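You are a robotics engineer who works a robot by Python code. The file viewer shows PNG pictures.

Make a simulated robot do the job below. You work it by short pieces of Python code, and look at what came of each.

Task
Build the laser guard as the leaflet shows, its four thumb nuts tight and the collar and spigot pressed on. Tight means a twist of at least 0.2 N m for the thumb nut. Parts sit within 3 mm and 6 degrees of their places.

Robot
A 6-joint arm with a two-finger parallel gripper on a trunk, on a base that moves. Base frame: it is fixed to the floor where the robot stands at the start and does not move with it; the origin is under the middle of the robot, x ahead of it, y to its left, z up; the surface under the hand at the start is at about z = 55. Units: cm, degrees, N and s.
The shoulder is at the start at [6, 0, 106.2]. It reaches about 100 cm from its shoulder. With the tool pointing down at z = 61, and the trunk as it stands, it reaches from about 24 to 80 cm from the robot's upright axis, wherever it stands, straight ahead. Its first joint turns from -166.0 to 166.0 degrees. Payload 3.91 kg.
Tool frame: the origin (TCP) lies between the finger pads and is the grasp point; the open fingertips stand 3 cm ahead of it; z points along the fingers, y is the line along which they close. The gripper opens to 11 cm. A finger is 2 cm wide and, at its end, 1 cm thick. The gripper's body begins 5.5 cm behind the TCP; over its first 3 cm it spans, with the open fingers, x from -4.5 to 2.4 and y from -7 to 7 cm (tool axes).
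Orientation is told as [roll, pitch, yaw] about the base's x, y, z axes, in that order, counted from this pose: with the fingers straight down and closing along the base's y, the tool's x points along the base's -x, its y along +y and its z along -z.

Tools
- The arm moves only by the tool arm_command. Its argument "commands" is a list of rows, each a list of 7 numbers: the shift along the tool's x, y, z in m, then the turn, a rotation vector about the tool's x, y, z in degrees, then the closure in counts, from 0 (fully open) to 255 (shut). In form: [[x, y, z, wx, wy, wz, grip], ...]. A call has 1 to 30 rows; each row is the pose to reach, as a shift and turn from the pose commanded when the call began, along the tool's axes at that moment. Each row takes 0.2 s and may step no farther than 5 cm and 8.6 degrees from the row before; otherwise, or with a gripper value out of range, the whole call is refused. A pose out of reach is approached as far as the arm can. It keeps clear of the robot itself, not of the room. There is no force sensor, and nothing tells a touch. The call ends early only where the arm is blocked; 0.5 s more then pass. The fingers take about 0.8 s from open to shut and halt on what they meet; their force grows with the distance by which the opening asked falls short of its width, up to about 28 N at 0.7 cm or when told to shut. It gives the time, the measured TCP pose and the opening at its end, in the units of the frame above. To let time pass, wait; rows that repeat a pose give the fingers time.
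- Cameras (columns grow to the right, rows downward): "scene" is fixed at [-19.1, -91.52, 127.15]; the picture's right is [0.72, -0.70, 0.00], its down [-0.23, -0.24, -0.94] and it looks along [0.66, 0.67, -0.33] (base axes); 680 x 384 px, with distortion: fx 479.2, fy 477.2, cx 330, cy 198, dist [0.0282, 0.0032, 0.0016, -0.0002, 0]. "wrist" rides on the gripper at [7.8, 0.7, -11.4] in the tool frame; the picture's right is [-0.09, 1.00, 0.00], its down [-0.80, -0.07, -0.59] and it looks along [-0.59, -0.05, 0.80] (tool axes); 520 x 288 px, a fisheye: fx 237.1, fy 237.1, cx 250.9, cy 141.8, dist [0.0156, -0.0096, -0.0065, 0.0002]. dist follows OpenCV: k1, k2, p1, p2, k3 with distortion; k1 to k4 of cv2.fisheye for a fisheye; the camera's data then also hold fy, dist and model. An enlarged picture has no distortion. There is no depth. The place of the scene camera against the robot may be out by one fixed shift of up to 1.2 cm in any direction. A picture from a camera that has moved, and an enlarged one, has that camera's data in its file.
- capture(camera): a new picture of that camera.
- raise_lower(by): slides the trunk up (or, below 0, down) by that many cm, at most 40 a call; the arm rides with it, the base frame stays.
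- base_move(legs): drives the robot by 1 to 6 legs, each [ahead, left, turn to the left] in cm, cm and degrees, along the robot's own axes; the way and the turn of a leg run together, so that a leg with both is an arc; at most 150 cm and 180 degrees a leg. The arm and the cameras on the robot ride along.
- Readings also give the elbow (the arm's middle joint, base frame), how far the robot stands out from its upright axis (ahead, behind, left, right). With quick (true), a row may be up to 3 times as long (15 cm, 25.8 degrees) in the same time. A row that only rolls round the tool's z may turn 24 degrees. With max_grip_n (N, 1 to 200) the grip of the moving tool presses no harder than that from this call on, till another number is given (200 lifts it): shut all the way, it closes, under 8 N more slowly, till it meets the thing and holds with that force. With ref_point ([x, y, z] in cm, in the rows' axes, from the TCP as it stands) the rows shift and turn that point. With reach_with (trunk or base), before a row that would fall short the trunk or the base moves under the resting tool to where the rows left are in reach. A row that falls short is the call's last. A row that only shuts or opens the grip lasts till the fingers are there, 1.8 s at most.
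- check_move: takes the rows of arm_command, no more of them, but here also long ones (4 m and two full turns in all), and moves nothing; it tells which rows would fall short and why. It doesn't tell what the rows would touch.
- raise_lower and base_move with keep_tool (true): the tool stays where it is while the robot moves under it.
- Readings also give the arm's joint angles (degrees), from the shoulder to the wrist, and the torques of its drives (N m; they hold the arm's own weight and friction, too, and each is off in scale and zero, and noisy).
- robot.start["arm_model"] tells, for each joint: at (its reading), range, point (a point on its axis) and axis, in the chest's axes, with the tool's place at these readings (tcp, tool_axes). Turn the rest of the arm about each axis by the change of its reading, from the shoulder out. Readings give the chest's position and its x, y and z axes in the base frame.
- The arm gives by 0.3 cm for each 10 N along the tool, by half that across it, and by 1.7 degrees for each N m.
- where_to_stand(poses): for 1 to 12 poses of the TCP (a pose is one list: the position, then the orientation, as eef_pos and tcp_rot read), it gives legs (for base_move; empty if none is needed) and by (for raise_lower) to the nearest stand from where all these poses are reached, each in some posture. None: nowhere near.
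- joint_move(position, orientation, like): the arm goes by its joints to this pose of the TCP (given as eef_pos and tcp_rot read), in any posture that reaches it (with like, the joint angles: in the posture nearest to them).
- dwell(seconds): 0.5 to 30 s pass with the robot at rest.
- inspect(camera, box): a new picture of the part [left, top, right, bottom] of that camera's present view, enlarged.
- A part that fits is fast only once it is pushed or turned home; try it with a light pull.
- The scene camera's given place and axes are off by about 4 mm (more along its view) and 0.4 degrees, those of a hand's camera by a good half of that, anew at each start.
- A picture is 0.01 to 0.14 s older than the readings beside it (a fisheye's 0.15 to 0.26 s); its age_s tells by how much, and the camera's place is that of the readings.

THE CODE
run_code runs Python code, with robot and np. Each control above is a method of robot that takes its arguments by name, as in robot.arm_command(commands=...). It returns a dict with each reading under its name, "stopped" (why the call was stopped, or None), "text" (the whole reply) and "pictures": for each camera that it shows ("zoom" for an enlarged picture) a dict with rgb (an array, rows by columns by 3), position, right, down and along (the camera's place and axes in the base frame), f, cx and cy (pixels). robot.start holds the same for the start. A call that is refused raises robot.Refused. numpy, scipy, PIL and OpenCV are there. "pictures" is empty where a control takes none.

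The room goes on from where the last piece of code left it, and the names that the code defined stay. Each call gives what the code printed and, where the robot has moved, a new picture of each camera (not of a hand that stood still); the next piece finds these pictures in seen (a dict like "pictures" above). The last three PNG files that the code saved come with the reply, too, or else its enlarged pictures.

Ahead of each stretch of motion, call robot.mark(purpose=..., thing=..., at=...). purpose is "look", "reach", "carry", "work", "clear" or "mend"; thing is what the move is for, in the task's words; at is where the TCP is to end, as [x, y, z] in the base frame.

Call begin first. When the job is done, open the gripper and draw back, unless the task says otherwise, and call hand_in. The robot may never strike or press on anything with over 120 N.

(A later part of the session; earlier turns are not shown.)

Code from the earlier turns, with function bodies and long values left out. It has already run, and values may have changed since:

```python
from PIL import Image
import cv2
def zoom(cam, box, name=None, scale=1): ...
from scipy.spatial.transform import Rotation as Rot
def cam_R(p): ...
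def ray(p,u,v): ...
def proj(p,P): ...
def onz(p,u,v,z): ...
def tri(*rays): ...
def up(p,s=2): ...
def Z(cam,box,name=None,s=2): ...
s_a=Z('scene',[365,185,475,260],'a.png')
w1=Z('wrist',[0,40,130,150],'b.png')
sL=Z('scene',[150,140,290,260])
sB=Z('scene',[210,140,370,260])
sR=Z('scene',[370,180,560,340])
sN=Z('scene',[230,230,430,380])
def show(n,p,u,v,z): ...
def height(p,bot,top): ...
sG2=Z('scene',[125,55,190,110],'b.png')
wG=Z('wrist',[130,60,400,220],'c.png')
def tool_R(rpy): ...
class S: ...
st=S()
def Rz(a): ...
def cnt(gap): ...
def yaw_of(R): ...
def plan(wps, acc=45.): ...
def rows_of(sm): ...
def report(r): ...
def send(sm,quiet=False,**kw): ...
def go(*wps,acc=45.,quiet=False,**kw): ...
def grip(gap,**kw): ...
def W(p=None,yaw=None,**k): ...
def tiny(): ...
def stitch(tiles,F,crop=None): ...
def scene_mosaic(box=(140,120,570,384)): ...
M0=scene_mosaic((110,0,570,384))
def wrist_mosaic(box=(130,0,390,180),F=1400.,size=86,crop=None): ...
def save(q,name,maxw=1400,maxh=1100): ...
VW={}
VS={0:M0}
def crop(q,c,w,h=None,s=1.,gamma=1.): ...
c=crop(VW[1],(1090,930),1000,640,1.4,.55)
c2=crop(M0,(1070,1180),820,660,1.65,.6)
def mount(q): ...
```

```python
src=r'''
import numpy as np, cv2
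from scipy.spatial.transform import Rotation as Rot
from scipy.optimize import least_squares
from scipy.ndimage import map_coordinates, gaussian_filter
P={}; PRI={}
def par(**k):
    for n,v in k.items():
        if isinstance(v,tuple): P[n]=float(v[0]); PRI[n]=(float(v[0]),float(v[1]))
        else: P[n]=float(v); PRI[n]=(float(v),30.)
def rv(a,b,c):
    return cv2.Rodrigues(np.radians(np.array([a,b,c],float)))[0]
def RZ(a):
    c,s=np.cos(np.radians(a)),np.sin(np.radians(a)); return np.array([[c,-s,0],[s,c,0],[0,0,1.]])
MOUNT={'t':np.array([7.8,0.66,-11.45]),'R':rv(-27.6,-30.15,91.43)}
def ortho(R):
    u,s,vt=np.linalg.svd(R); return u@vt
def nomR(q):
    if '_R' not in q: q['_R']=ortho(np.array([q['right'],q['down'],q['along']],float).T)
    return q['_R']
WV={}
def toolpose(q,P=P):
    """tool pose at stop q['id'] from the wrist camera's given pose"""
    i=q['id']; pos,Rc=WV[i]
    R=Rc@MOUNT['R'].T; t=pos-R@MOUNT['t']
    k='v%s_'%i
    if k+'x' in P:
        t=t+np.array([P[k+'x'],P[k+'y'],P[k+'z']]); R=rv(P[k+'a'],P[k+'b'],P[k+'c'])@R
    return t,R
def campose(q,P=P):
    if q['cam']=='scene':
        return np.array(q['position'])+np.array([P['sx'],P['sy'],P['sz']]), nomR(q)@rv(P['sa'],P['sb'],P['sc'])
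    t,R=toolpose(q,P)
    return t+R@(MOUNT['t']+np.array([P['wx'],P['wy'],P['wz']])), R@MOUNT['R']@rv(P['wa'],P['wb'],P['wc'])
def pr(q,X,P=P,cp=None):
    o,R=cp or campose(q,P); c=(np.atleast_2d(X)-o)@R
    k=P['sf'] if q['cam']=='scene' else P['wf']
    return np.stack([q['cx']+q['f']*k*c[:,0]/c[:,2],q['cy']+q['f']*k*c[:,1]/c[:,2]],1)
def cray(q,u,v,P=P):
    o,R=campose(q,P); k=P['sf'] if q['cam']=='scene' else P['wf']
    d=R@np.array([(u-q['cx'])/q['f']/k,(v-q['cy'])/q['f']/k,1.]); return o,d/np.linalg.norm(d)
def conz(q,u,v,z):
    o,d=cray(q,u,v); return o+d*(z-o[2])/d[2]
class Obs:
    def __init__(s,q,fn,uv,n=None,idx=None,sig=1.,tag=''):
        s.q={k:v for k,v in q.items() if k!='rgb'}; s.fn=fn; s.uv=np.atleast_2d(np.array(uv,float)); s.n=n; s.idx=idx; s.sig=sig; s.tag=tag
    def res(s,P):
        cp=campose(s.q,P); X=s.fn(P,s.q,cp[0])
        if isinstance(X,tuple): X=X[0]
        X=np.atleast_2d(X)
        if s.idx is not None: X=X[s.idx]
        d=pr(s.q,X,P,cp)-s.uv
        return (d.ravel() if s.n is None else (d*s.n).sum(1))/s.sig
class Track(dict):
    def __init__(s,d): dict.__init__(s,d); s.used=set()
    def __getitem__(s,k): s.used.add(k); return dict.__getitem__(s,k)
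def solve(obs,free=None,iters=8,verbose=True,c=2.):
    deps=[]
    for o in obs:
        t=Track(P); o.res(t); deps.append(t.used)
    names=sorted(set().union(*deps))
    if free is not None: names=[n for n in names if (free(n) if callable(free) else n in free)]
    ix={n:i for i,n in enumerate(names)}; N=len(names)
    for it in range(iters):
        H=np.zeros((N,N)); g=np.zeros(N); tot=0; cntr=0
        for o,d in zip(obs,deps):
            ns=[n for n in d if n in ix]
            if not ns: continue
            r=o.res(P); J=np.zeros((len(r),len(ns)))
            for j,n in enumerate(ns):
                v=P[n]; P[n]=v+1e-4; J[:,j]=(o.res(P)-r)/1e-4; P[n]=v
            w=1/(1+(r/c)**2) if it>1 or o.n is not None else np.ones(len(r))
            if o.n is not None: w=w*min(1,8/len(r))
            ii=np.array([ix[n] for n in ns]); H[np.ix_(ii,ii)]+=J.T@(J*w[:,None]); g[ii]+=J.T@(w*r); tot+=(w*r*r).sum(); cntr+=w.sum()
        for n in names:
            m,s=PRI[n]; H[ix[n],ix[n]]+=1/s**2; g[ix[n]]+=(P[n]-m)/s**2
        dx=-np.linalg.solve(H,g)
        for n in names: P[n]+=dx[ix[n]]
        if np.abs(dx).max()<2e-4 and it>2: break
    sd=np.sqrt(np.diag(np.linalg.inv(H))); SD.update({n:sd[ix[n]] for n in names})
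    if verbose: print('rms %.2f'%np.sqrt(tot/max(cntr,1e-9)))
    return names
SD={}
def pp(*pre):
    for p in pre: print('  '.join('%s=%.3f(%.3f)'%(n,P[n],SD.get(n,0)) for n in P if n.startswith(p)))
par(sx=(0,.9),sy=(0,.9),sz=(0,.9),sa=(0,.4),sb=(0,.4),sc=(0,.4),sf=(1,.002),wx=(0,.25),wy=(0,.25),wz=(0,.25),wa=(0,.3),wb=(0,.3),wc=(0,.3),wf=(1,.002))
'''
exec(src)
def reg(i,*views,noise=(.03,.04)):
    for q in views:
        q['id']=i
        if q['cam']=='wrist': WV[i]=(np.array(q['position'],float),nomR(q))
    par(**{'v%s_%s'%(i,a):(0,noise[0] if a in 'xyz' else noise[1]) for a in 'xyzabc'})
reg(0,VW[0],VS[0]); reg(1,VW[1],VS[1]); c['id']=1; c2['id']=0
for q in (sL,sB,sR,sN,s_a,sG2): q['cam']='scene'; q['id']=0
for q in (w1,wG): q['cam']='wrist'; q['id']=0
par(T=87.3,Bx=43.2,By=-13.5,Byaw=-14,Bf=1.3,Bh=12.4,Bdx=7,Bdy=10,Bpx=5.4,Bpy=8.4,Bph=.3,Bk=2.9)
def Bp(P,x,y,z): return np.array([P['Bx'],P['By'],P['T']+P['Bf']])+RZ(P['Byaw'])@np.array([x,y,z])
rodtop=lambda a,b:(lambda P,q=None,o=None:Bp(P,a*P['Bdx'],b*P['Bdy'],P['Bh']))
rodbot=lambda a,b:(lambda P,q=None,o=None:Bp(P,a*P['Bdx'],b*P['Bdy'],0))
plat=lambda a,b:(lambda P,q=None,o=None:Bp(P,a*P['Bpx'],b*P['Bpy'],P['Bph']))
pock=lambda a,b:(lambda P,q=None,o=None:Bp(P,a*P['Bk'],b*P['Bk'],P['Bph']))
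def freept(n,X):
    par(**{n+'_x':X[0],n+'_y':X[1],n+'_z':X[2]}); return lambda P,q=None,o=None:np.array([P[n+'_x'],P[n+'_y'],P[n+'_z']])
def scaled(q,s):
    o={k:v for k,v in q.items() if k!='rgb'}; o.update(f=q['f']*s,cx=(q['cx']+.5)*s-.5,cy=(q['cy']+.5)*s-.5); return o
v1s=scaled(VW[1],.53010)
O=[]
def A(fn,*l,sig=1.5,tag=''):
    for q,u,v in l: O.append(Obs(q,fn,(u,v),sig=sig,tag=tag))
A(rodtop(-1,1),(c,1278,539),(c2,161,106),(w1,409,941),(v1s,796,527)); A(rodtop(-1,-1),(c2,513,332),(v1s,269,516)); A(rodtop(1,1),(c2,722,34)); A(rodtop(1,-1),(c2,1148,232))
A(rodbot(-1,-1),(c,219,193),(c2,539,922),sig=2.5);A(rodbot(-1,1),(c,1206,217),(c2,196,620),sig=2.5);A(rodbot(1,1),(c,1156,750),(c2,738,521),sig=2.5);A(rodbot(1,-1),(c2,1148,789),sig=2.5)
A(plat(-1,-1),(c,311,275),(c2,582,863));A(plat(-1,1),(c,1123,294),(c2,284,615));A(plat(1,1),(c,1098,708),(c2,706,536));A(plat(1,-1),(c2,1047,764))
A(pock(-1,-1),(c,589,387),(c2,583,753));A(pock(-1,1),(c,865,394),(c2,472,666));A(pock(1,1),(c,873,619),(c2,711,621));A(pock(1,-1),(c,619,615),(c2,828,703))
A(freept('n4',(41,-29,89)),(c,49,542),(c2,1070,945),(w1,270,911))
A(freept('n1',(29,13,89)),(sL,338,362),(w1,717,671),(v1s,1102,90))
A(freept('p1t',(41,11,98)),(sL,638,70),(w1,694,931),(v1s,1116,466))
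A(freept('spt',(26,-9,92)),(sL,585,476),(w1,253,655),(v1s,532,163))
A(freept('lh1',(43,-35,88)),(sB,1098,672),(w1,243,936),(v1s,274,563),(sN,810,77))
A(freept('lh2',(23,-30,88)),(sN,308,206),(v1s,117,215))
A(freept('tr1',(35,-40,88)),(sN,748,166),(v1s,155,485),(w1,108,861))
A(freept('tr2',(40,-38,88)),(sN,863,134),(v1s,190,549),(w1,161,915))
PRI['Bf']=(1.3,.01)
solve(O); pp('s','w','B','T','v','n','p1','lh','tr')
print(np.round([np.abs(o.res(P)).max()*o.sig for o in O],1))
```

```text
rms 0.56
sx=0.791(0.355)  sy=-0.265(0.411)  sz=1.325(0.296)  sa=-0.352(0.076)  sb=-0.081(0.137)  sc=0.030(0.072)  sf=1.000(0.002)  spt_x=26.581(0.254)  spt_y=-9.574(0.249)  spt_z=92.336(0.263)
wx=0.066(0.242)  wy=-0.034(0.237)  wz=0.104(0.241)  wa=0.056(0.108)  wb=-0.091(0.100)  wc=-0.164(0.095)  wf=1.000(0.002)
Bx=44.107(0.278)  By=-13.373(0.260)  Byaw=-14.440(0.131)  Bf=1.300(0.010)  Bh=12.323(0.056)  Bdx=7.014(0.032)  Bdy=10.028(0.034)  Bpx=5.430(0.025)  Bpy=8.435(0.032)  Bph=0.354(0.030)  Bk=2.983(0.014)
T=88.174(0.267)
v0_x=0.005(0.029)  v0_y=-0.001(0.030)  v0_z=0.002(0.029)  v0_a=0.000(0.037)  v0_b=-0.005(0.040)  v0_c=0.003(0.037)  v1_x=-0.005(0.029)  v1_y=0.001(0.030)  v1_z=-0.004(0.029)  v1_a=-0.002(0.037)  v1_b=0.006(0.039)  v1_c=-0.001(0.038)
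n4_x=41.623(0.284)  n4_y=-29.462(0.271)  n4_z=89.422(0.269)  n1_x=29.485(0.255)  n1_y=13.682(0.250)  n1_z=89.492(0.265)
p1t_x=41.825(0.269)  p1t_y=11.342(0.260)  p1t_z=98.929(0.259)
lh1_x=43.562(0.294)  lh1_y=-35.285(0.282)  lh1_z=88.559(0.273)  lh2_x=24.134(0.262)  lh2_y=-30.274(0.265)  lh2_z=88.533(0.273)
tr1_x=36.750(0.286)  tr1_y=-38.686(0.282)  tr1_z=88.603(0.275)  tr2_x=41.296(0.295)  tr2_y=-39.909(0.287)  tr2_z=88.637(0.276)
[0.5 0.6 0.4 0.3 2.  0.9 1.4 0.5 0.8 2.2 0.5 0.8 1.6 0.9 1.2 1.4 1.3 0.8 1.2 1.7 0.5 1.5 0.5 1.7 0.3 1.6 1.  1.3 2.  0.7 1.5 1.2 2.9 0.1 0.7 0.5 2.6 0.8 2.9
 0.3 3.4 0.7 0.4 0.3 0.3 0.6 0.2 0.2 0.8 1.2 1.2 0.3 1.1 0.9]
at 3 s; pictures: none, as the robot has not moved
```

```python
def toolpt(f):
    def g(P,q,o=None):
        t,R=toolpose(q,P); return t+np.atleast_2d(f(P,q))@R.T
    return g
par(Fx=(1,.05),Fo=(0,.05),Fz=(3,.05))
ftip=lambda a,b:toolpt(lambda P,q:np.array([a*P['Fx'],b*(q['gap']/2+P['Fo']),P['Fz']]))
def montage(items,name,w=340,cols=4,gamma=.7):
    """items: (q,(u,v),size,label,marks)"""
    tiles=[];out=[]
    rows=int(np.ceil(len(items)/cols)); im=np.zeros((rows*w,min(cols,len(items))*w,3),np.uint8)
    for i,it in enumerate(items):
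        q,cc,size,lab=it[:4]; t=crop(q,cc,size,size,w/size+1e-9,gamma); ox,oy=(i%cols)*w,(i//cols)*w
        a=t['rgb'][:w,:w].copy()
        if len(it)>4:
            for u,v in pr(t,it[4]): cv2.drawMarker(a,(int(round(u)),int(round(v))),(255,0,0),cv2.MARKER_CROSS,9,1)
        cv2.putText(a,lab,(3,14),0,.5,(255,255,0),1); im[oy:oy+w,ox:ox+w]=a
        t=dict(t); t['cx']+=ox; t['cy']+=oy; out.append(t)
    Image.fromarray(im).save(name); return out
it=[]
for q,size in ((VW[1],260),(VW[0],200),(VS[1],110),(VS[0],110)):
    for b in (-1,1):
        X=np.vstack([ftip(a,b)(P,q) for a in (-1,1)]); it.append((q,pr(q,X).mean(0),size,'%s %s y%+d'%(q['cam'],q['id'],b),X))
mm=montage(it,'a.png')
```

```text
at 3 s; pictures: a.png
```

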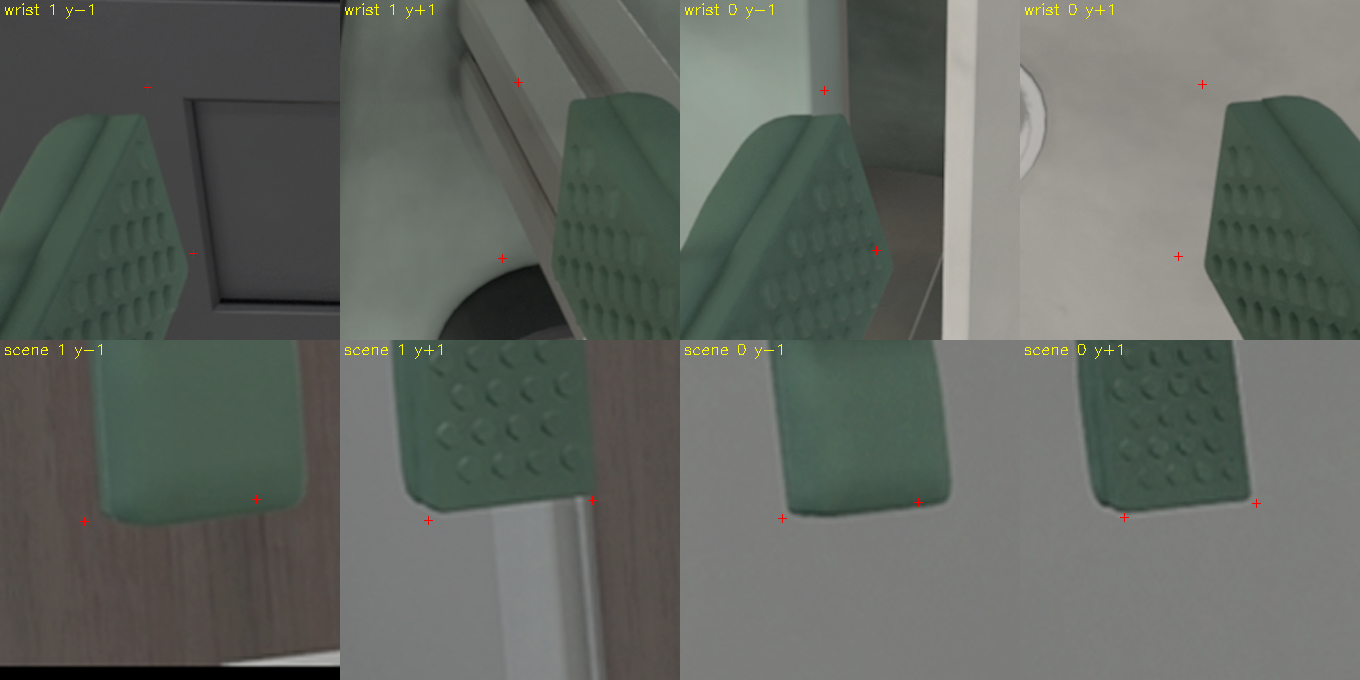

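```python
q=wrist_mosaic((160,90,350,150),F=1200.); q['id']=1
it=[]
for qq in (VW[1],q):
    for b in (-1,1):
        X=np.vstack([ftip(a,b)(P,qq) for a in (-1,1)]); it.append((qq,pr(qq,X).mean(0),260,'y%+d'%b,X))
montage(it,'a.png'); print(q['age_s'],VW[1]['age_s'])
```

```text
0.204 0.204
at 3 s; pictures: a.png
```

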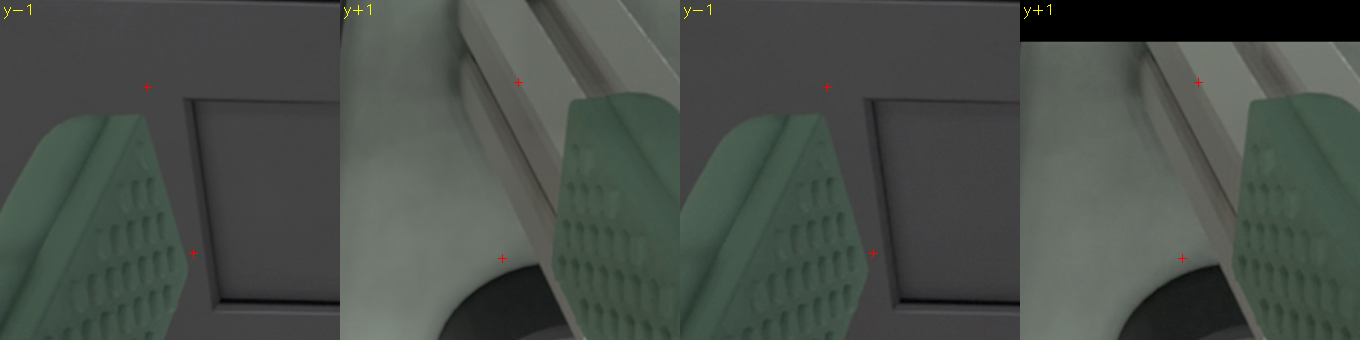

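```python
par(g1=(9.5,1))
ftip1=lambda a,b:toolpt(lambda P,q:np.array([a*P['Fx'],b*(P['g1']/2+P['Fo']),P['Fz']]))
A(ftip1(1,-1),(mm[0],143,114),sig=2);A(ftip1(-1,-1),(mm[0],188,271),sig=2);A(ftip1(1,1),(mm[1],570,99),sig=2);A(ftip1(-1,1),(mm[1],551,264),sig=2)
A(ftip(1,-1),(mm[2],843,114),(mm[4],103,517),(mm[6],789,514),sig=2.5);A(ftip(-1,-1),(mm[2],893,266),sig=2.5)
A(ftip(1,1),(mm[3],1227,103),(mm[5],442,512),(mm[7],1115,511),sig=2.5);A(ftip(-1,1),(mm[3],1204,266),(mm[5],595,494),(mm[7],1251,498),sig=2.5)
solve(O); pp('s','w','B','T','v','F','g')
print(np.round([np.abs(o.res(P)).max()*o.sig for o in O],1))
tc=crop(VW[1],(670,365),400,400,1.7,1.); ts=crop(M0,(720,1490),290,290,2.345,1.)
ts=dict(ts); ts['cx']+=680
save(np.hstack([tc['rgb'][:680,:680],ts['rgb'][:680,:680]]),'a.png')
```

```text
rms 0.58
sx=0.291(0.259)  sy=0.054(0.282)  sz=1.291(0.165)  sa=-0.366(0.064)  sb=0.156(0.084)  sc=0.112(0.055)  sf=1.000(0.002)  spt_x=26.316(0.053)  spt_y=-9.690(0.063)  spt_z=92.379(0.088)
wx=0.249(0.040)  wy=-0.213(0.027)  wz=0.159(0.073)  wa=0.064(0.086)  wb=-0.229(0.084)  wc=0.033(0.059)  wf=1.000(0.002)
Bx=43.773(0.061)  By=-13.552(0.050)  Byaw=-14.684(0.083)  Bf=1.300(0.010)  Bh=12.287(0.051)  Bdx=6.992(0.029)  Bdy=9.994(0.025)  Bpx=5.413(0.023)  Bpy=8.408(0.026)  Bph=0.353(0.029)  Bk=2.974(0.013)
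T=88.222(0.092)
v0_x=0.017(0.028)  v0_y=-0.006(0.030)  v0_z=0.006(0.026)  v0_a=-0.009(0.036)  v0_b=-0.015(0.039)  v0_c=0.025(0.035)  v1_x=-0.018(0.028)  v1_y=0.005(0.030)  v1_z=-0.008(0.026)  v1_a=0.004(0.036)  v1_b=0.014(0.039)  v1_c=-0.005(0.036)
Fx=0.958(0.009)  Fo=0.055(0.018)  Fz=2.998(0.049)
g1=9.491(0.032)
[0.8 0.5 1.  0.3 2.1 1.  1.4 0.5 0.8 2.3 0.5 0.8 1.6 0.9 1.3 1.4 1.2 0.8 1.3 1.7 0.5 1.5 0.5 1.6 0.3 1.6 1.  1.3 2.  0.7 1.6 1.2 3.4 0.2 2.1 0.7 3.7 1.3 2.
 0.4 2.  0.5 0.5 0.4 0.3 0.5 0.1 0.1 0.7 1.3 0.7 0.4 1.2 1.4 1.5 1.8 1.4 3.3 1.2 1.3 1.4 1.2 0.3 2.9 7.7 0.9 1.1 1.2]
at 3 s; pictures: a.png
```

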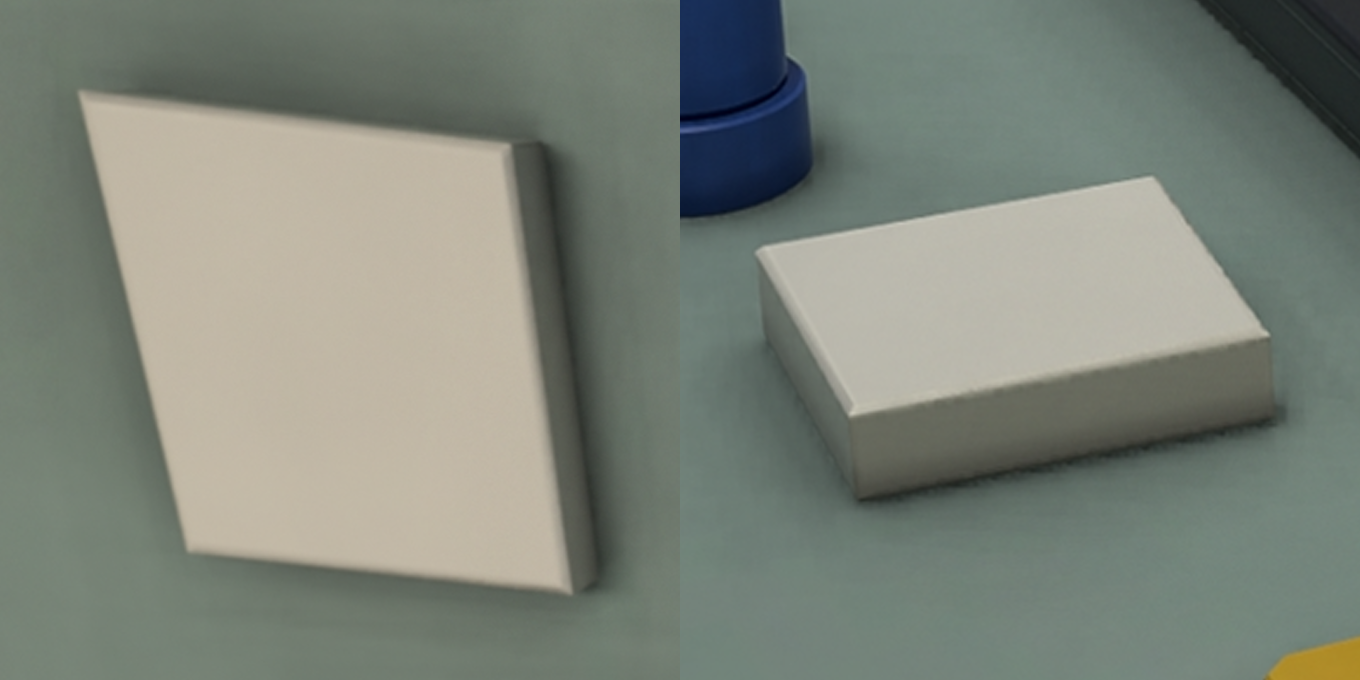

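```python
par(Tb=87.9,tile_x=25.5,tile_y=-18.8,tile_yaw=-19,tile_a=2.75,tile_b=2.75,tile_h=1.1)
tl=lambda a,b,z:(lambda P,q=None,o=None:np.array([P['tile_x'],P['tile_y'],P['Tb']+z*P['tile_h']])+RZ(P['tile_yaw'])@np.array([a*P['tile_a'],b*P['tile_b'],0]))
A(tl(-1,-1,1),(tc,79,91),(ts,851,417),sig=2);A(tl(-1,1,1),(tc,513,143),(ts,755,254),sig=2);A(tl(1,1,1),(tc,572,596),sig=2);A(tl(1,-1,1),(tc,187,552),(ts,1269,337),sig=2)
A(tl(-1,1,0),(tc,544,143),(ts,764,337),sig=3);A(tl(1,1,0),(tc,598,582),sig=3);A(tl(-1,-1,0),(ts,859,499),sig=3);A(tl(1,-1,0),(ts,1274,418),sig=3)
solve(O); pp('tile','T','B')
print(np.round([np.abs(o.res(P)).max()*o.sig for o in O[-12:]],1))
for i in (0,1): 
    t,R=toolpose({'id':i}); print(t,Rot.from_matrix(R@np.diag([-1.,1,-1])).as_euler('xyz',degrees=True))
```

```text
rms 0.59
tile_x=25.755(0.050)  tile_y=-18.707(0.056)  tile_yaw=-19.307(0.167)  tile_a=2.793(0.012)  tile_b=2.798(0.013)  tile_h=1.194(0.031)
T=88.257(0.083)  Tb=88.116(0.086)
Bx=43.742(0.054)  By=-13.542(0.049)  Byaw=-14.691(0.083)  Bf=1.300(0.010)  Bh=12.264(0.045)  Bdx=6.977(0.024)  Bdy=9.990(0.025)  Bpx=5.404(0.021)  Bpy=8.402(0.025)  Bph=0.353(0.029)  Bk=2.970(0.012)
[0.5 1.2 1.5 1.8 1.3 0.9 2.  1.2 5.2 3.5 1.8 2.4]
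[ 38.525  30.9   113.048] [-0.048 -0.005  0.046]
[ 33.954  -4.247 111.144] [ 0.041  0.206 -8.124]
at 3 s; pictures: none, as the robot has not moved
```

```python
_plan=plan
def plan(wps,acc=45.):
    gs=[st.gap]; w2=[]
    for i,w in enumerate(wps):
        gs.append(w.get('gap',gs[-1])); w=dict(w); w['gap']=(i+1)*1e-3; w2.append(w)
    g0=st.gap; st.gap=0.
    try: sm=_plan(w2,acc)
    finally: st.gap=g0
    sm[:,6]=[gs[int(np.clip(np.ceil(x/1e-3-1e-6),1,len(wps)))] for x in sm[:,6]]
    return sm
st.n=1
def rpy_of(R): return Rot.from_matrix(R@np.diag([-1.,1,-1])).as_euler('xyz',degrees=True)
MS=[mount(VW[0]),mount(VW[1])]; CM={}
def snap(wbox=None,sbox=None,F=1400.,size=86,crop_=None):
    st.n+=1; i=st.n
    if wbox is not None: w=wrist_mosaic(wbox,F,size,crop_)
    else:
        w=dict(robot.capture(camera='wrist')['pictures']['wrist']); w.update(cam='wrist',tcp=np.array(st.r['eef_pos'],float),rot=np.array(st.r['tcp_rot'],float),gap=st.r['finger_gap'])
    VW[i]=w; vs=[w]; MS.append(mount(w))
    if sbox is not None: VS[i]=scene_mosaic(sbox); vs.append(VS[i])
    reg(i,*vs); t,R=toolpose(w); CM[i]=(st.P.copy(),st.rpy.copy()); e=rpy_of(R)-st.rpy; e[2]=(e[2]+180)%360-180
    st.off=t-st.P; st.eoff=e
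    print('stop',i,'tool',t,rpy_of(R),'minus cmd',st.off,e); tiny()
    return i
SC=robot.start['pictures']['scene']
def sbox_of(X,m=8):
    X=np.atleast_2d(X)-np.array([P['sx'],P['sy'],P['sz']]); uv=proj(SC,X)+np.array([-1.3,-3.]); lo=uv.min(0)-m; hi=uv.max(0)+m
    c=(lo+hi)/2; h=np.maximum((hi-lo)/2,[56,31.5]); lo=c-h; hi=c+h
    sh=np.maximum(0,-lo)-np.maximum(0,hi-[680,384]); return (*(lo+sh),*(hi+sh))
def settle(s=.5): st.r=robot.dwell(seconds=s); return st.r
r=go(W([27,-16.5,103],-17,gap=7.2),W([25.8,-18.6,96],-19.3))
i=snap((130,20,390,170),sbox_of([[25.7,-18.7,88],[25.7,-18.7,103]]))
save(VW[i],'a.png'); save(VS[i],'b.png')
```

```text
t 5.3 pos [25.83, -18.78, 96.02] rot [0.1, 0.0, -19.3] gap 7.18 | cmd [ 25.8 -18.6  96. ] [  0.    0.  -19.3] | stop None
  q [29.8, 18.9, 0.0, 124.7, 0.2, 36.4, -10.6] tau [-0.2, -6.79, -1.01, -3.72, -0.58, -0.17, 0.0] chest [-0.01, -0.07, 106.14]
stop 2 tool [ 25.825 -18.795  96.004] [  0.167   0.033 -19.359] minus cmd [ 0.025 -0.195  0.004] [ 0.167  0.033 -0.059]
at 5 s; pictures: scene, wrist, a.png, b.png
```

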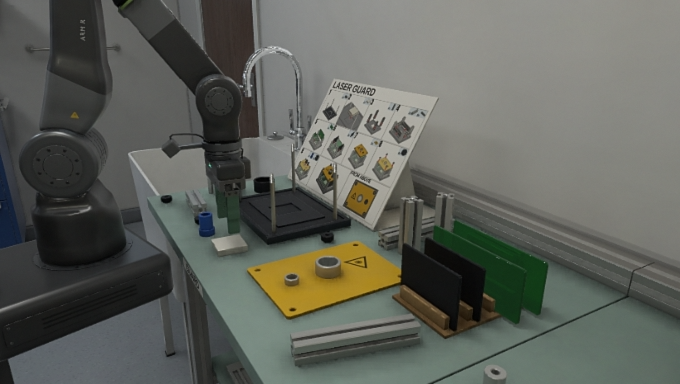

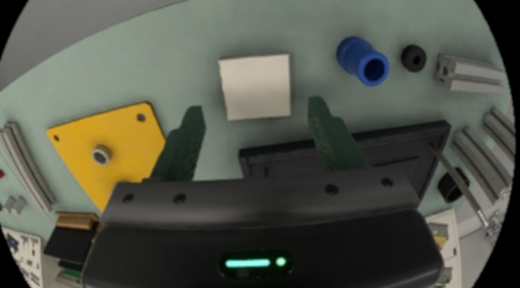

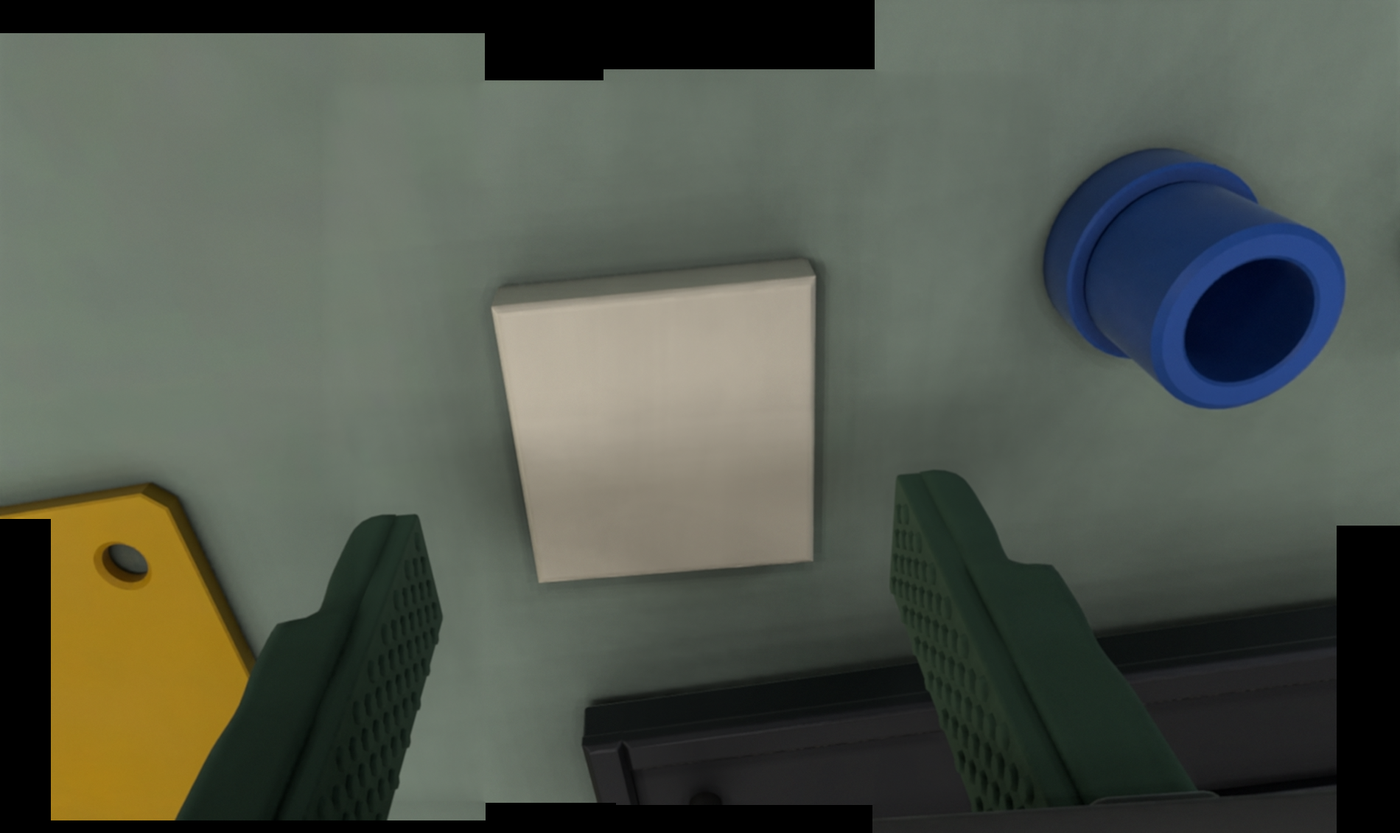

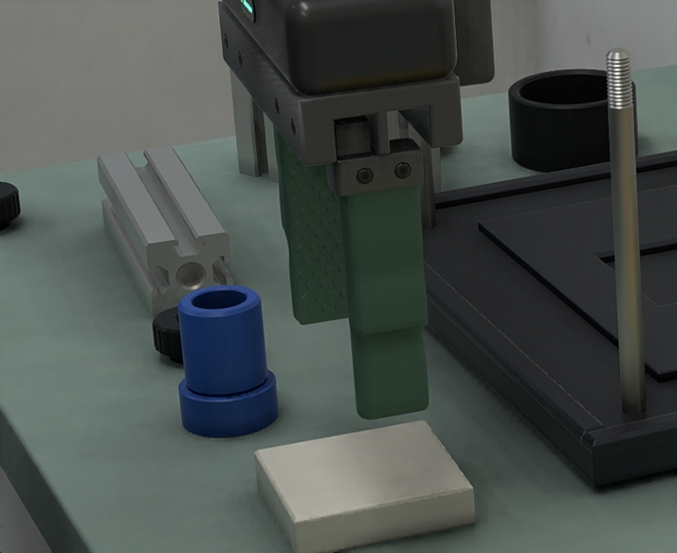

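```python
_save=save
def save(q,name,maxw=1400,maxh=1100):
    s=_save(q,name,maxw,maxh)
    if isinstance(q,dict): return scaled(q,s)
a=save(VW[2],'t.png'); b=save(VS[2],'t.png'); tiny()
n0=len(O)
A(tl(-1,-1,1),(a,491,306));A(tl(-1,1,1),(a,816,276));A(tl(1,1,1),(a,813,561));A(tl(1,-1,1),(a,538,583))
A(ftip(1,-1),(a,417,515));A(ftip(-1,-1),(a,442,618));A(ftip(1,1),(a,897,476));A(ftip(-1,1),(a,891,583))
A(ftip(1,1),(b,302,324));A(ftip(1,-1),(b,356,415),sig=2.5)
A(lambda P,q,o:np.array([P['spt_x'],P['spt_y'],P['spt_z']]),(a,1249,319),sig=3)
A(lambda P,q,o:np.array([P['lh2_x'],P['lh2_y'],P['lh2_z']]),(a,122,565),sig=3)
print([np.round(o.res(P)*o.sig,1) for o in O[n0:]])
solve(O); pp('s','w','B','T','v','F','tile')
print([np.round(o.res(P)*o.sig,1) for o in O[n0:]])
for m in MS: print(m)
```

```text
[array([-8.6,  2.6]), array([-6.2,  2. ]), array([-5.3,  3.5]), array([-6.3,  3.2]), array([ 1.1, -1.9]), array([ 1.1, -1.2]), array([-1.7, -1.3]), array([-2.6,  0.5]), array([-2.2,  2.4]), array([-0.6, -3.7]), array([2.5, 5.7]), array([-10.1,   3.3])]
rms 0.62
sx=0.453(0.166)  sy=0.255(0.208)  sz=1.152(0.141)  sa=-0.337(0.059)  sb=0.123(0.066)  sc=0.141(0.049)  sf=1.000(0.002)  spt_x=26.305(0.038)  spt_y=-9.662(0.041)  spt_z=92.344(0.071)
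wx=0.277(0.036)  wy=-0.241(0.023)  wz=0.133(0.068)  wa=0.054(0.081)  wb=-0.144(0.073)  wc=0.090(0.049)  wf=1.000(0.002)
Bx=43.756(0.043)  By=-13.476(0.031)  Byaw=-14.700(0.072)  Bf=1.300(0.010)  Bh=12.262(0.039)  Bdx=6.978(0.021)  Bdy=9.978(0.019)  Bpx=5.404(0.018)  Bpy=8.402(0.022)  Bph=0.352(0.029)  Bk=2.970(0.011)
T=88.230(0.071)  Tb=88.080(0.071)
v0_x=0.016(0.027)  v0_y=-0.005(0.029)  v0_z=0.006(0.025)  v0_a=-0.023(0.035)  v0_b=-0.015(0.039)  v0_c=0.024(0.035)  v1_x=-0.017(0.022)  v1_y=0.038(0.023)  v1_z=-0.033(0.023)  v1_a=0.027(0.035)  v1_b=0.010(0.038)  v1_c=-0.008(0.035)  v2_x=0.000(0.026)  v2_y=-0.033(0.026)  v2_z=0.025(0.027)  v2_a=-0.004(0.040)  v2_b=0.001(0.040)  v2_c=-0.005(0.039)
Fx=0.958(0.007)  Fo=0.076(0.013)  Fz=2.998(0.049)
tile_x=25.773(0.031)  tile_y=-18.620(0.030)  tile_yaw=-19.321(0.135)  tile_a=2.790(0.009)  tile_b=2.791(0.010)  tile_h=1.197(0.031)
[array([-1.1,  0.1]), array([-0.2, -0.4]), array([-0.4,  0.5]), array([-0.2,  0.2]), array([ 0.4, -1.3]), array([ 0.4, -0.8]), array([-0.7, -1.1]), array([-1.6,  0.5]), array([-1. ,  1.7]), array([ 1.1, -4. ]), array([3.2, 1.8]), array([-1.8,  0.4])]
(array([  7.82 ,   0.58 , -11.471]), array([-27.642, -30.087,  91.435]))
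(array([  7.791,   0.685, -11.592]), array([-27.556, -30.212,  91.423]))
(array([  7.793,   0.639, -11.439]), array([-27.612, -30.092,  91.514]))
at 5 s; pictures: none, as the robot has not moved
```

```python
for a_ in 'xyz': PRI['v1_'+a_]=(0,.1)
solve(O); pp('tile','B')
def cmd(p): return np.array(p,float)-st.off
def BP(x,y,z=0): 
    X=Bp(P,x,y,0); X[2]=z; return X
tgt=np.array([P['tile_x'],P['tile_y'],P['Tb']+3.55])
robot.mark(purpose='reach',thing='white tile',at=tgt.round(1).tolist())
sm=plan([W(cmd(tgt),P['tile_yaw']-st.eoff[2],v=10)])
r=send(np.vstack([sm,np.r_[sm[-1,:6],4.5]]))
i=snap((170,60,340,170),sbox_of([[25.7,-18.7,88],[25.7,-18.7,96]]))
a=save(VW[i],'a.png',900); b=save(VS[i],'b.png')
```

```text
rms 0.61
tile_x=25.766(0.035)  tile_y=-18.592(0.033)  tile_yaw=-19.323(0.134)  tile_a=2.789(0.009)  tile_b=2.791(0.010)  tile_h=1.196(0.031)
Bx=43.736(0.048)  By=-13.442(0.036)  Byaw=-14.698(0.072)  Bf=1.300(0.010)  Bh=12.251(0.040)  Bdx=6.973(0.021)  Bdy=9.975(0.020)  Bpx=5.400(0.019)  Bpy=8.398(0.022)  Bph=0.352(0.029)  Bk=2.968(0.011)
t 7.2 pos [25.75, -18.73, 91.71] rot [0.1, 0.1, -19.3] gap 5.52 | cmd [ 25.741 -18.397  91.609] [  0.      0.    -19.264] | stop None
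  q [29.5, 27.2, 0.0, 127.0, 0.2, 25.9, -10.3] tau [-0.56, -8.1, -1.48, -2.23, -0.53, -0.15, 0.17] chest [0.01, -0.08, 106.14]
stop 3 tool [ 25.834 -18.696  91.715] [  0.197   0.171 -19.492] minus cmd [ 0.092 -0.3    0.105] [ 0.197  0.171 -0.228]
at 7 s; pictures: scene, wrist, a.png, b.png
```

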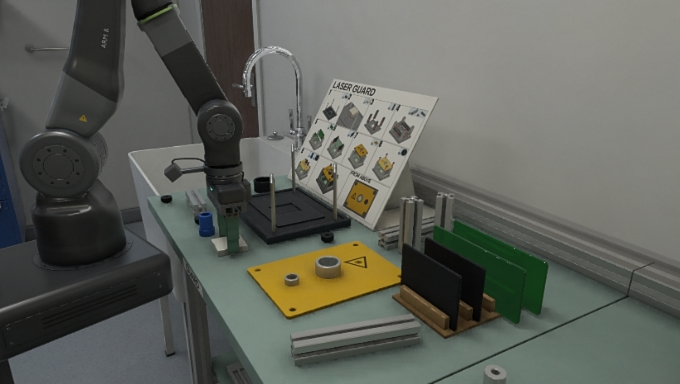

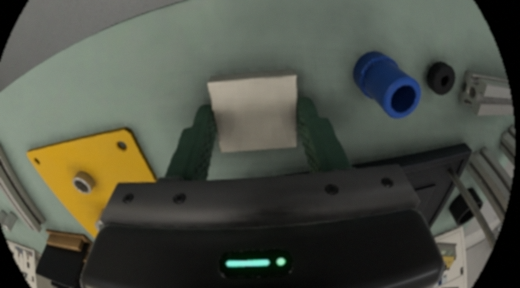

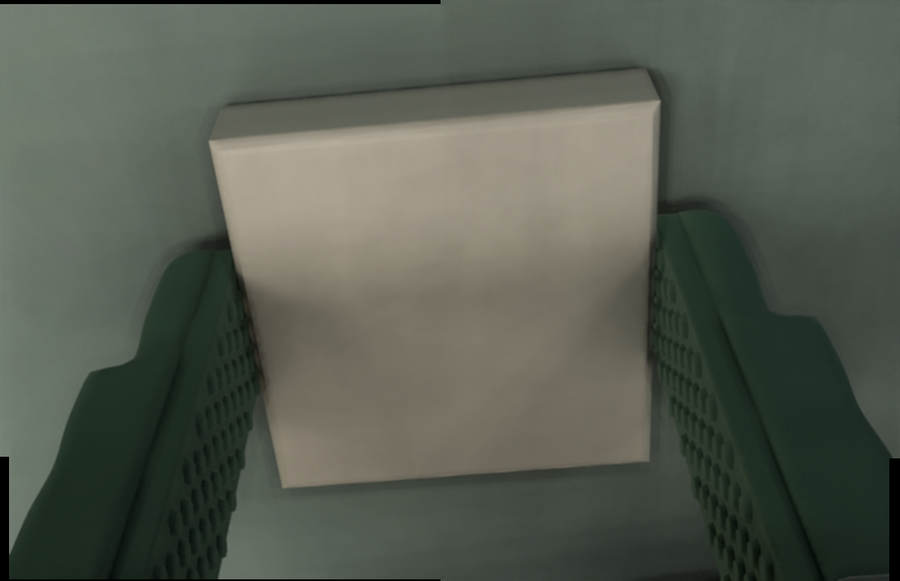

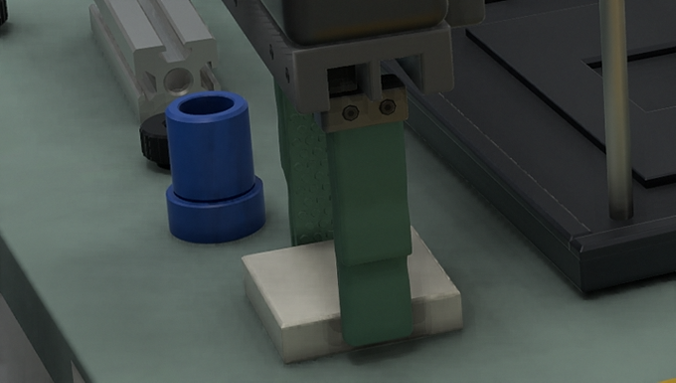

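```python
st.off=np.array([.05,-.25,.05])
robot.mark(purpose='carry',thing='white tile',at=[43.7,-13.4,93.1])
r=go(W(st.P+[0,0,6],r=2),W(cmd(BP(-11,-2,99.5)),-16,r=4),W(cmd(BP(0,0,98)),P['Byaw']+.1,r=2.5),W(cmd(BP(0,0,94.6)),v=10))
settle()
i=snap((130,20,390,170),sbox_of([BP(0,0,88),BP(0,0,100),BP(-8,-10,89),BP(8,-10,102)]))
a=save(VW[i],'a.png'); b=save(crop(VS[i],pr(VS[i],BP(0,0,92))[0],460,380,2.4,.7),'b.png')
```

```text
t 10.7 pos [43.72, -13.28, 94.7] rot [0.2, 0.0, -15.0] gap 5.52 | cmd [ 43.686 -13.192  94.55 ] [  0.      0.    -14.598] | stop None
  q [10.1, 32.4, 0.0, 105.4, 0.3, 42.2, 4.6] tau [-0.2, -11.66, -1.52, -5.23, -0.65, -0.02, 0.16] chest [0.06, -0.03, 106.19]
stop 4 tool [ 43.729 -13.359  94.675] [  0.165   0.023 -14.967] minus cmd [ 0.043 -0.167  0.125] [ 0.165  0.023 -0.369]
at 11 s; pictures: scene, wrist, a.png, b.png
```

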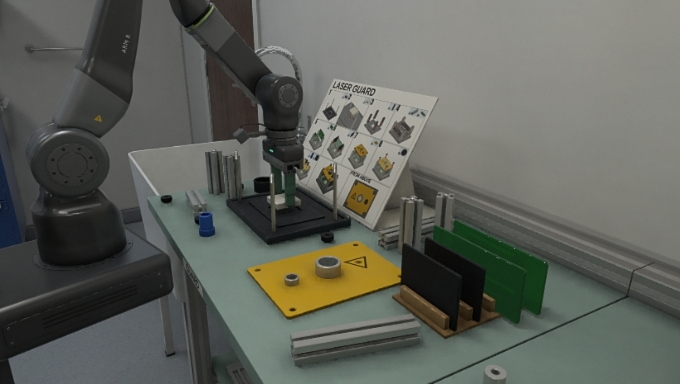

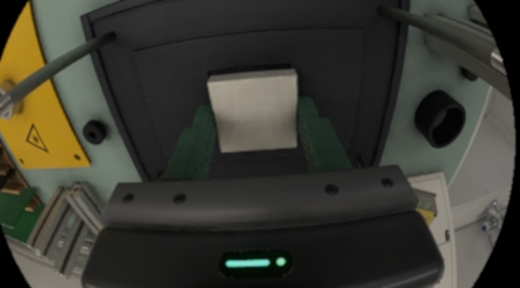

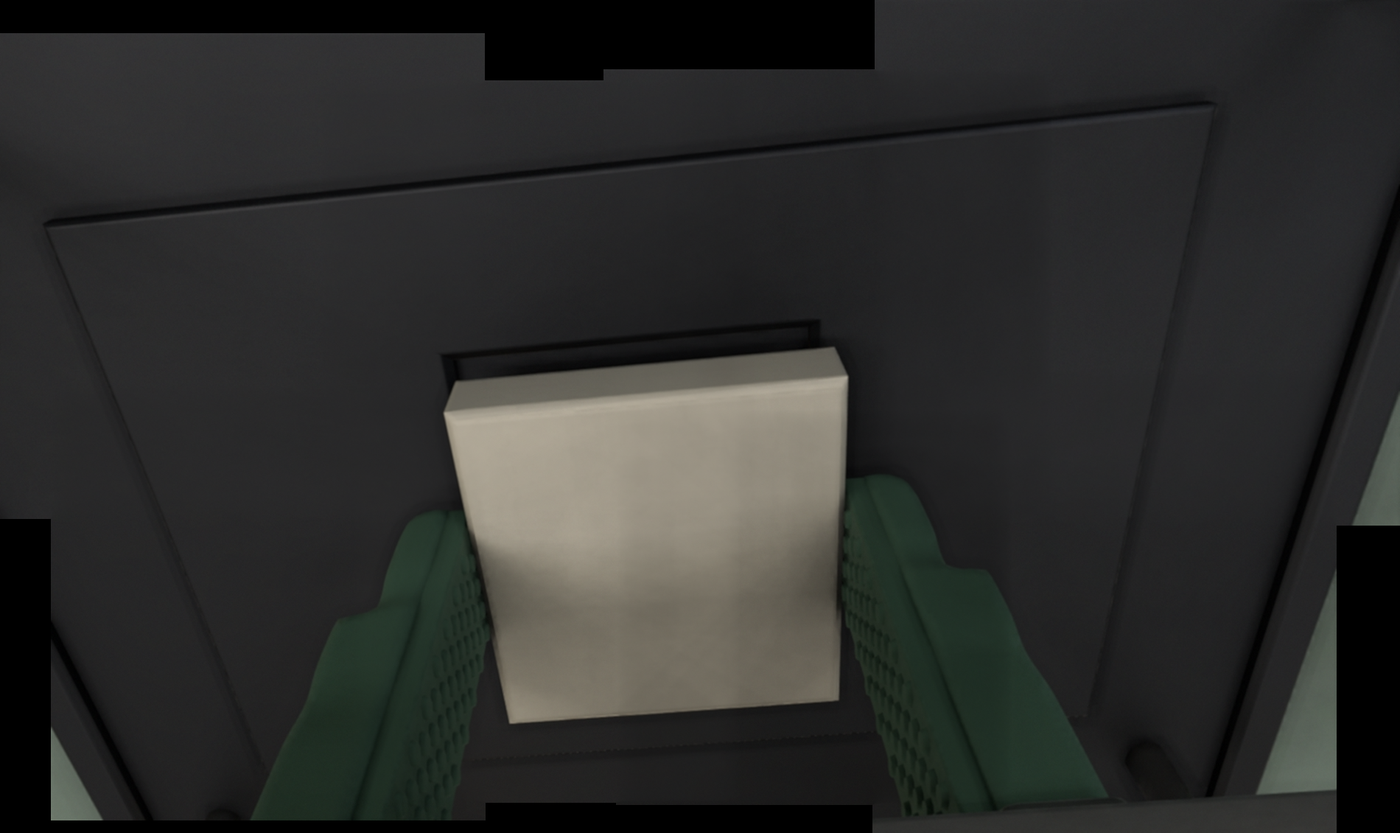

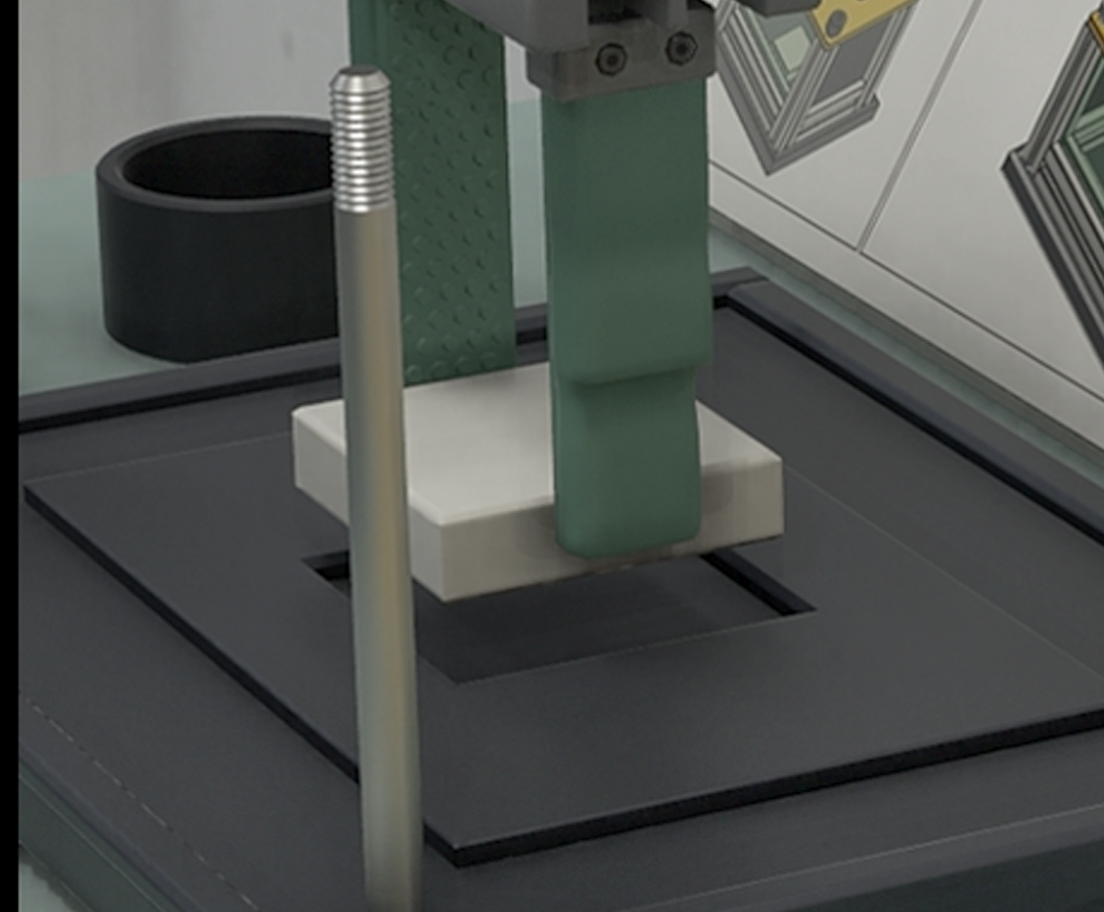

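```python
D=np.diag([-1.,1,-1])
def held_pose(n,P,q):
    t,R=toolpose(q,P); U=R@D
    return t+U@np.array([P[n+'_x'],P[n+'_y'],P[n+'_z']]), U@rv(P[n+'_a'],P[n+'_b'],P[n+'_c'])
def held(n,z,x=0,sx=.3,sz=.3): par(**{n+'_x':(x,sx),n+'_y':(0,.05),n+'_z':(z,sz),n+'_a':(0,.3),n+'_b':(0,1.),n+'_c':(0,.3)})
held('ht',-3.6)
def htl(a,b,z):
    def f(P,q,o=None):
        t,R=held_pose('ht',P,q); return t+R@np.array([a*P['tile_a'],b*P['tile_b'],z*P['tile_h']])
    return f
n0=len(O)
A(htl(-1,-1,1),(a,444,413),(b,441,525));A(htl(-1,1,1),(a,848,376),(b,292,411));A(htl(1,1,1),(a,839,700));A(htl(1,-1,1),(a,510,724),(b,782,461))
A(htl(-1,-1,0),(a,456,381),(b,444,601));A(htl(-1,1,0),(a,835,347),(b,296,485));A(htl(1,-1,0),(b,783,534))
A(pock(-1,-1),(a,441,354),(b,460,682));A(pock(-1,1),(a,820,319),(b,302,561));A(pock(1,-1),(b,817,609))
A(plat(-1,-1),(a,46,227),(b,456,848));A(plat(-1,1),(a,1213,107),(b,24,485));A(plat(1,1),(a,1087,717),sig=3);A(rodtop(-1,-1),(b,358,72))
A(ftip(1,1),(a,850,479),sig=2)
def rs(l): print(' '.join(str(np.round(o.res(P)*o.sig,1)) for o in l))
solve(O); rs(O[n0:]); pp('s','w','B','T','v4','ht','tile')
t,R=held_pose('ht',P,VW[4]); print(t,Rot.from_matrix(R).as_euler('xyz',degrees=True), Bp(P,0,0,0))
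```

```text
rms 0.65
[-0.4 -0.5] [-0.2 -0.2] [0.2 0.6] [0.7 0.6] [-0.1 -0.4] [ 0.2 -1.1] [ 0.1 -1.2] [0.1 0. ] [-0.3 -0.2] [-0.1 -0.2] [ 0.1 -0.2] [0.6 0.2] [1.4 1.3] [-2.1  4.6] [-0.5  0.5] [-1.3  0.7] [0.7 4.1] [-0.2 -0.4] [ 0.3 -2.5] [ 1.7 -1.8] [ 1.6 -1.4] [ 0.2 -2.9] [1.6 0.4] [-8.6  0.5]
sx=0.326(0.166)  sy=0.055(0.198)  sz=1.236(0.138)  sa=-0.363(0.052)  sb=0.158(0.063)  sc=0.136(0.042)  sf=0.999(0.002)  spt_x=26.319(0.037)  spt_y=-9.684(0.039)  spt_z=92.309(0.070)
wx=0.318(0.033)  wy=-0.241(0.021)  wz=0.091(0.063)  wa=0.024(0.074)  wb=-0.142(0.064)  wc=0.101(0.047)  wf=1.001(0.002)
Bx=43.820(0.033)  By=-13.530(0.025)  Byaw=-14.727(0.061)  Bf=1.300(0.010)  Bh=12.302(0.038)  Bdx=7.011(0.018)  Bdy=9.993(0.019)  Bpx=5.419(0.014)  Bpy=8.405(0.018)  Bph=0.352(0.029)  Bk=2.975(0.008)
T=88.168(0.067)  Tb=88.013(0.065)
v4_x=-0.041(0.024)  v4_y=0.068(0.023)  v4_z=-0.008(0.025)  v4_a=0.015(0.039)  v4_b=0.009(0.040)  v4_c=0.007(0.037)
ht_x=0.016(0.022)  ht_y=0.008(0.012)  ht_z=-3.609(0.061)  ht_a=0.099(0.182)  ht_b=0.041(0.211)  ht_c=0.164(0.130)
tile_x=25.791(0.029)  tile_y=-18.667(0.027)  tile_yaw=-19.338(0.133)  tile_a=2.800(0.007)  tile_b=2.801(0.008)  tile_h=1.202(0.016)
[ 43.706 -13.276  91.058] [  0.276   0.076 -14.796] [ 43.82  -13.53   89.468]
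at 11 s; pictures: none, as the robot has not moved
```

```python
d=Bp(P,0,0,0)-t
p1=st.P+[d[0],d[1],-.6]
r=go(W(p1,st.rpy[2]+.07,v=4,r=.3),W(st.P+d+[0,0,-.03],v=3))
i=snap((170,60,340,170),sbox_of([BP(0,0,88),BP(0,0,96)]))
a=save(crop(VW[i],pr(VW[i],BP(0,0,90))[0],900,700,.9,.6),'a.png'); b=save(crop(VS[i],pr(VS[i],BP(0,0,90.5))[0],300,200,3,.7),'b.png')
```

```text
t 12.1 pos [43.83, -13.45, 93.19] rot [0.2, 0.1, -14.4] gap 5.52 | cmd [ 43.8   -13.446  92.93 ] [  0.      0.    -14.528] | stop None
  q [10.4, 34.6, 0.0, 105.4, 0.3, 40.1, 3.8] tau [1.03, -10.66, -1.07, -3.93, -0.54, 0.14, -0.03] chest [0.05, -0.01, 106.2]
stop 5 tool [ 43.853 -13.554  93.097] [  0.079   0.085 -14.514] minus cmd [ 0.053 -0.109  0.167] [0.079 0.085 0.014]
at 12 s; pictures: scene, wrist, a.png, b.png
```

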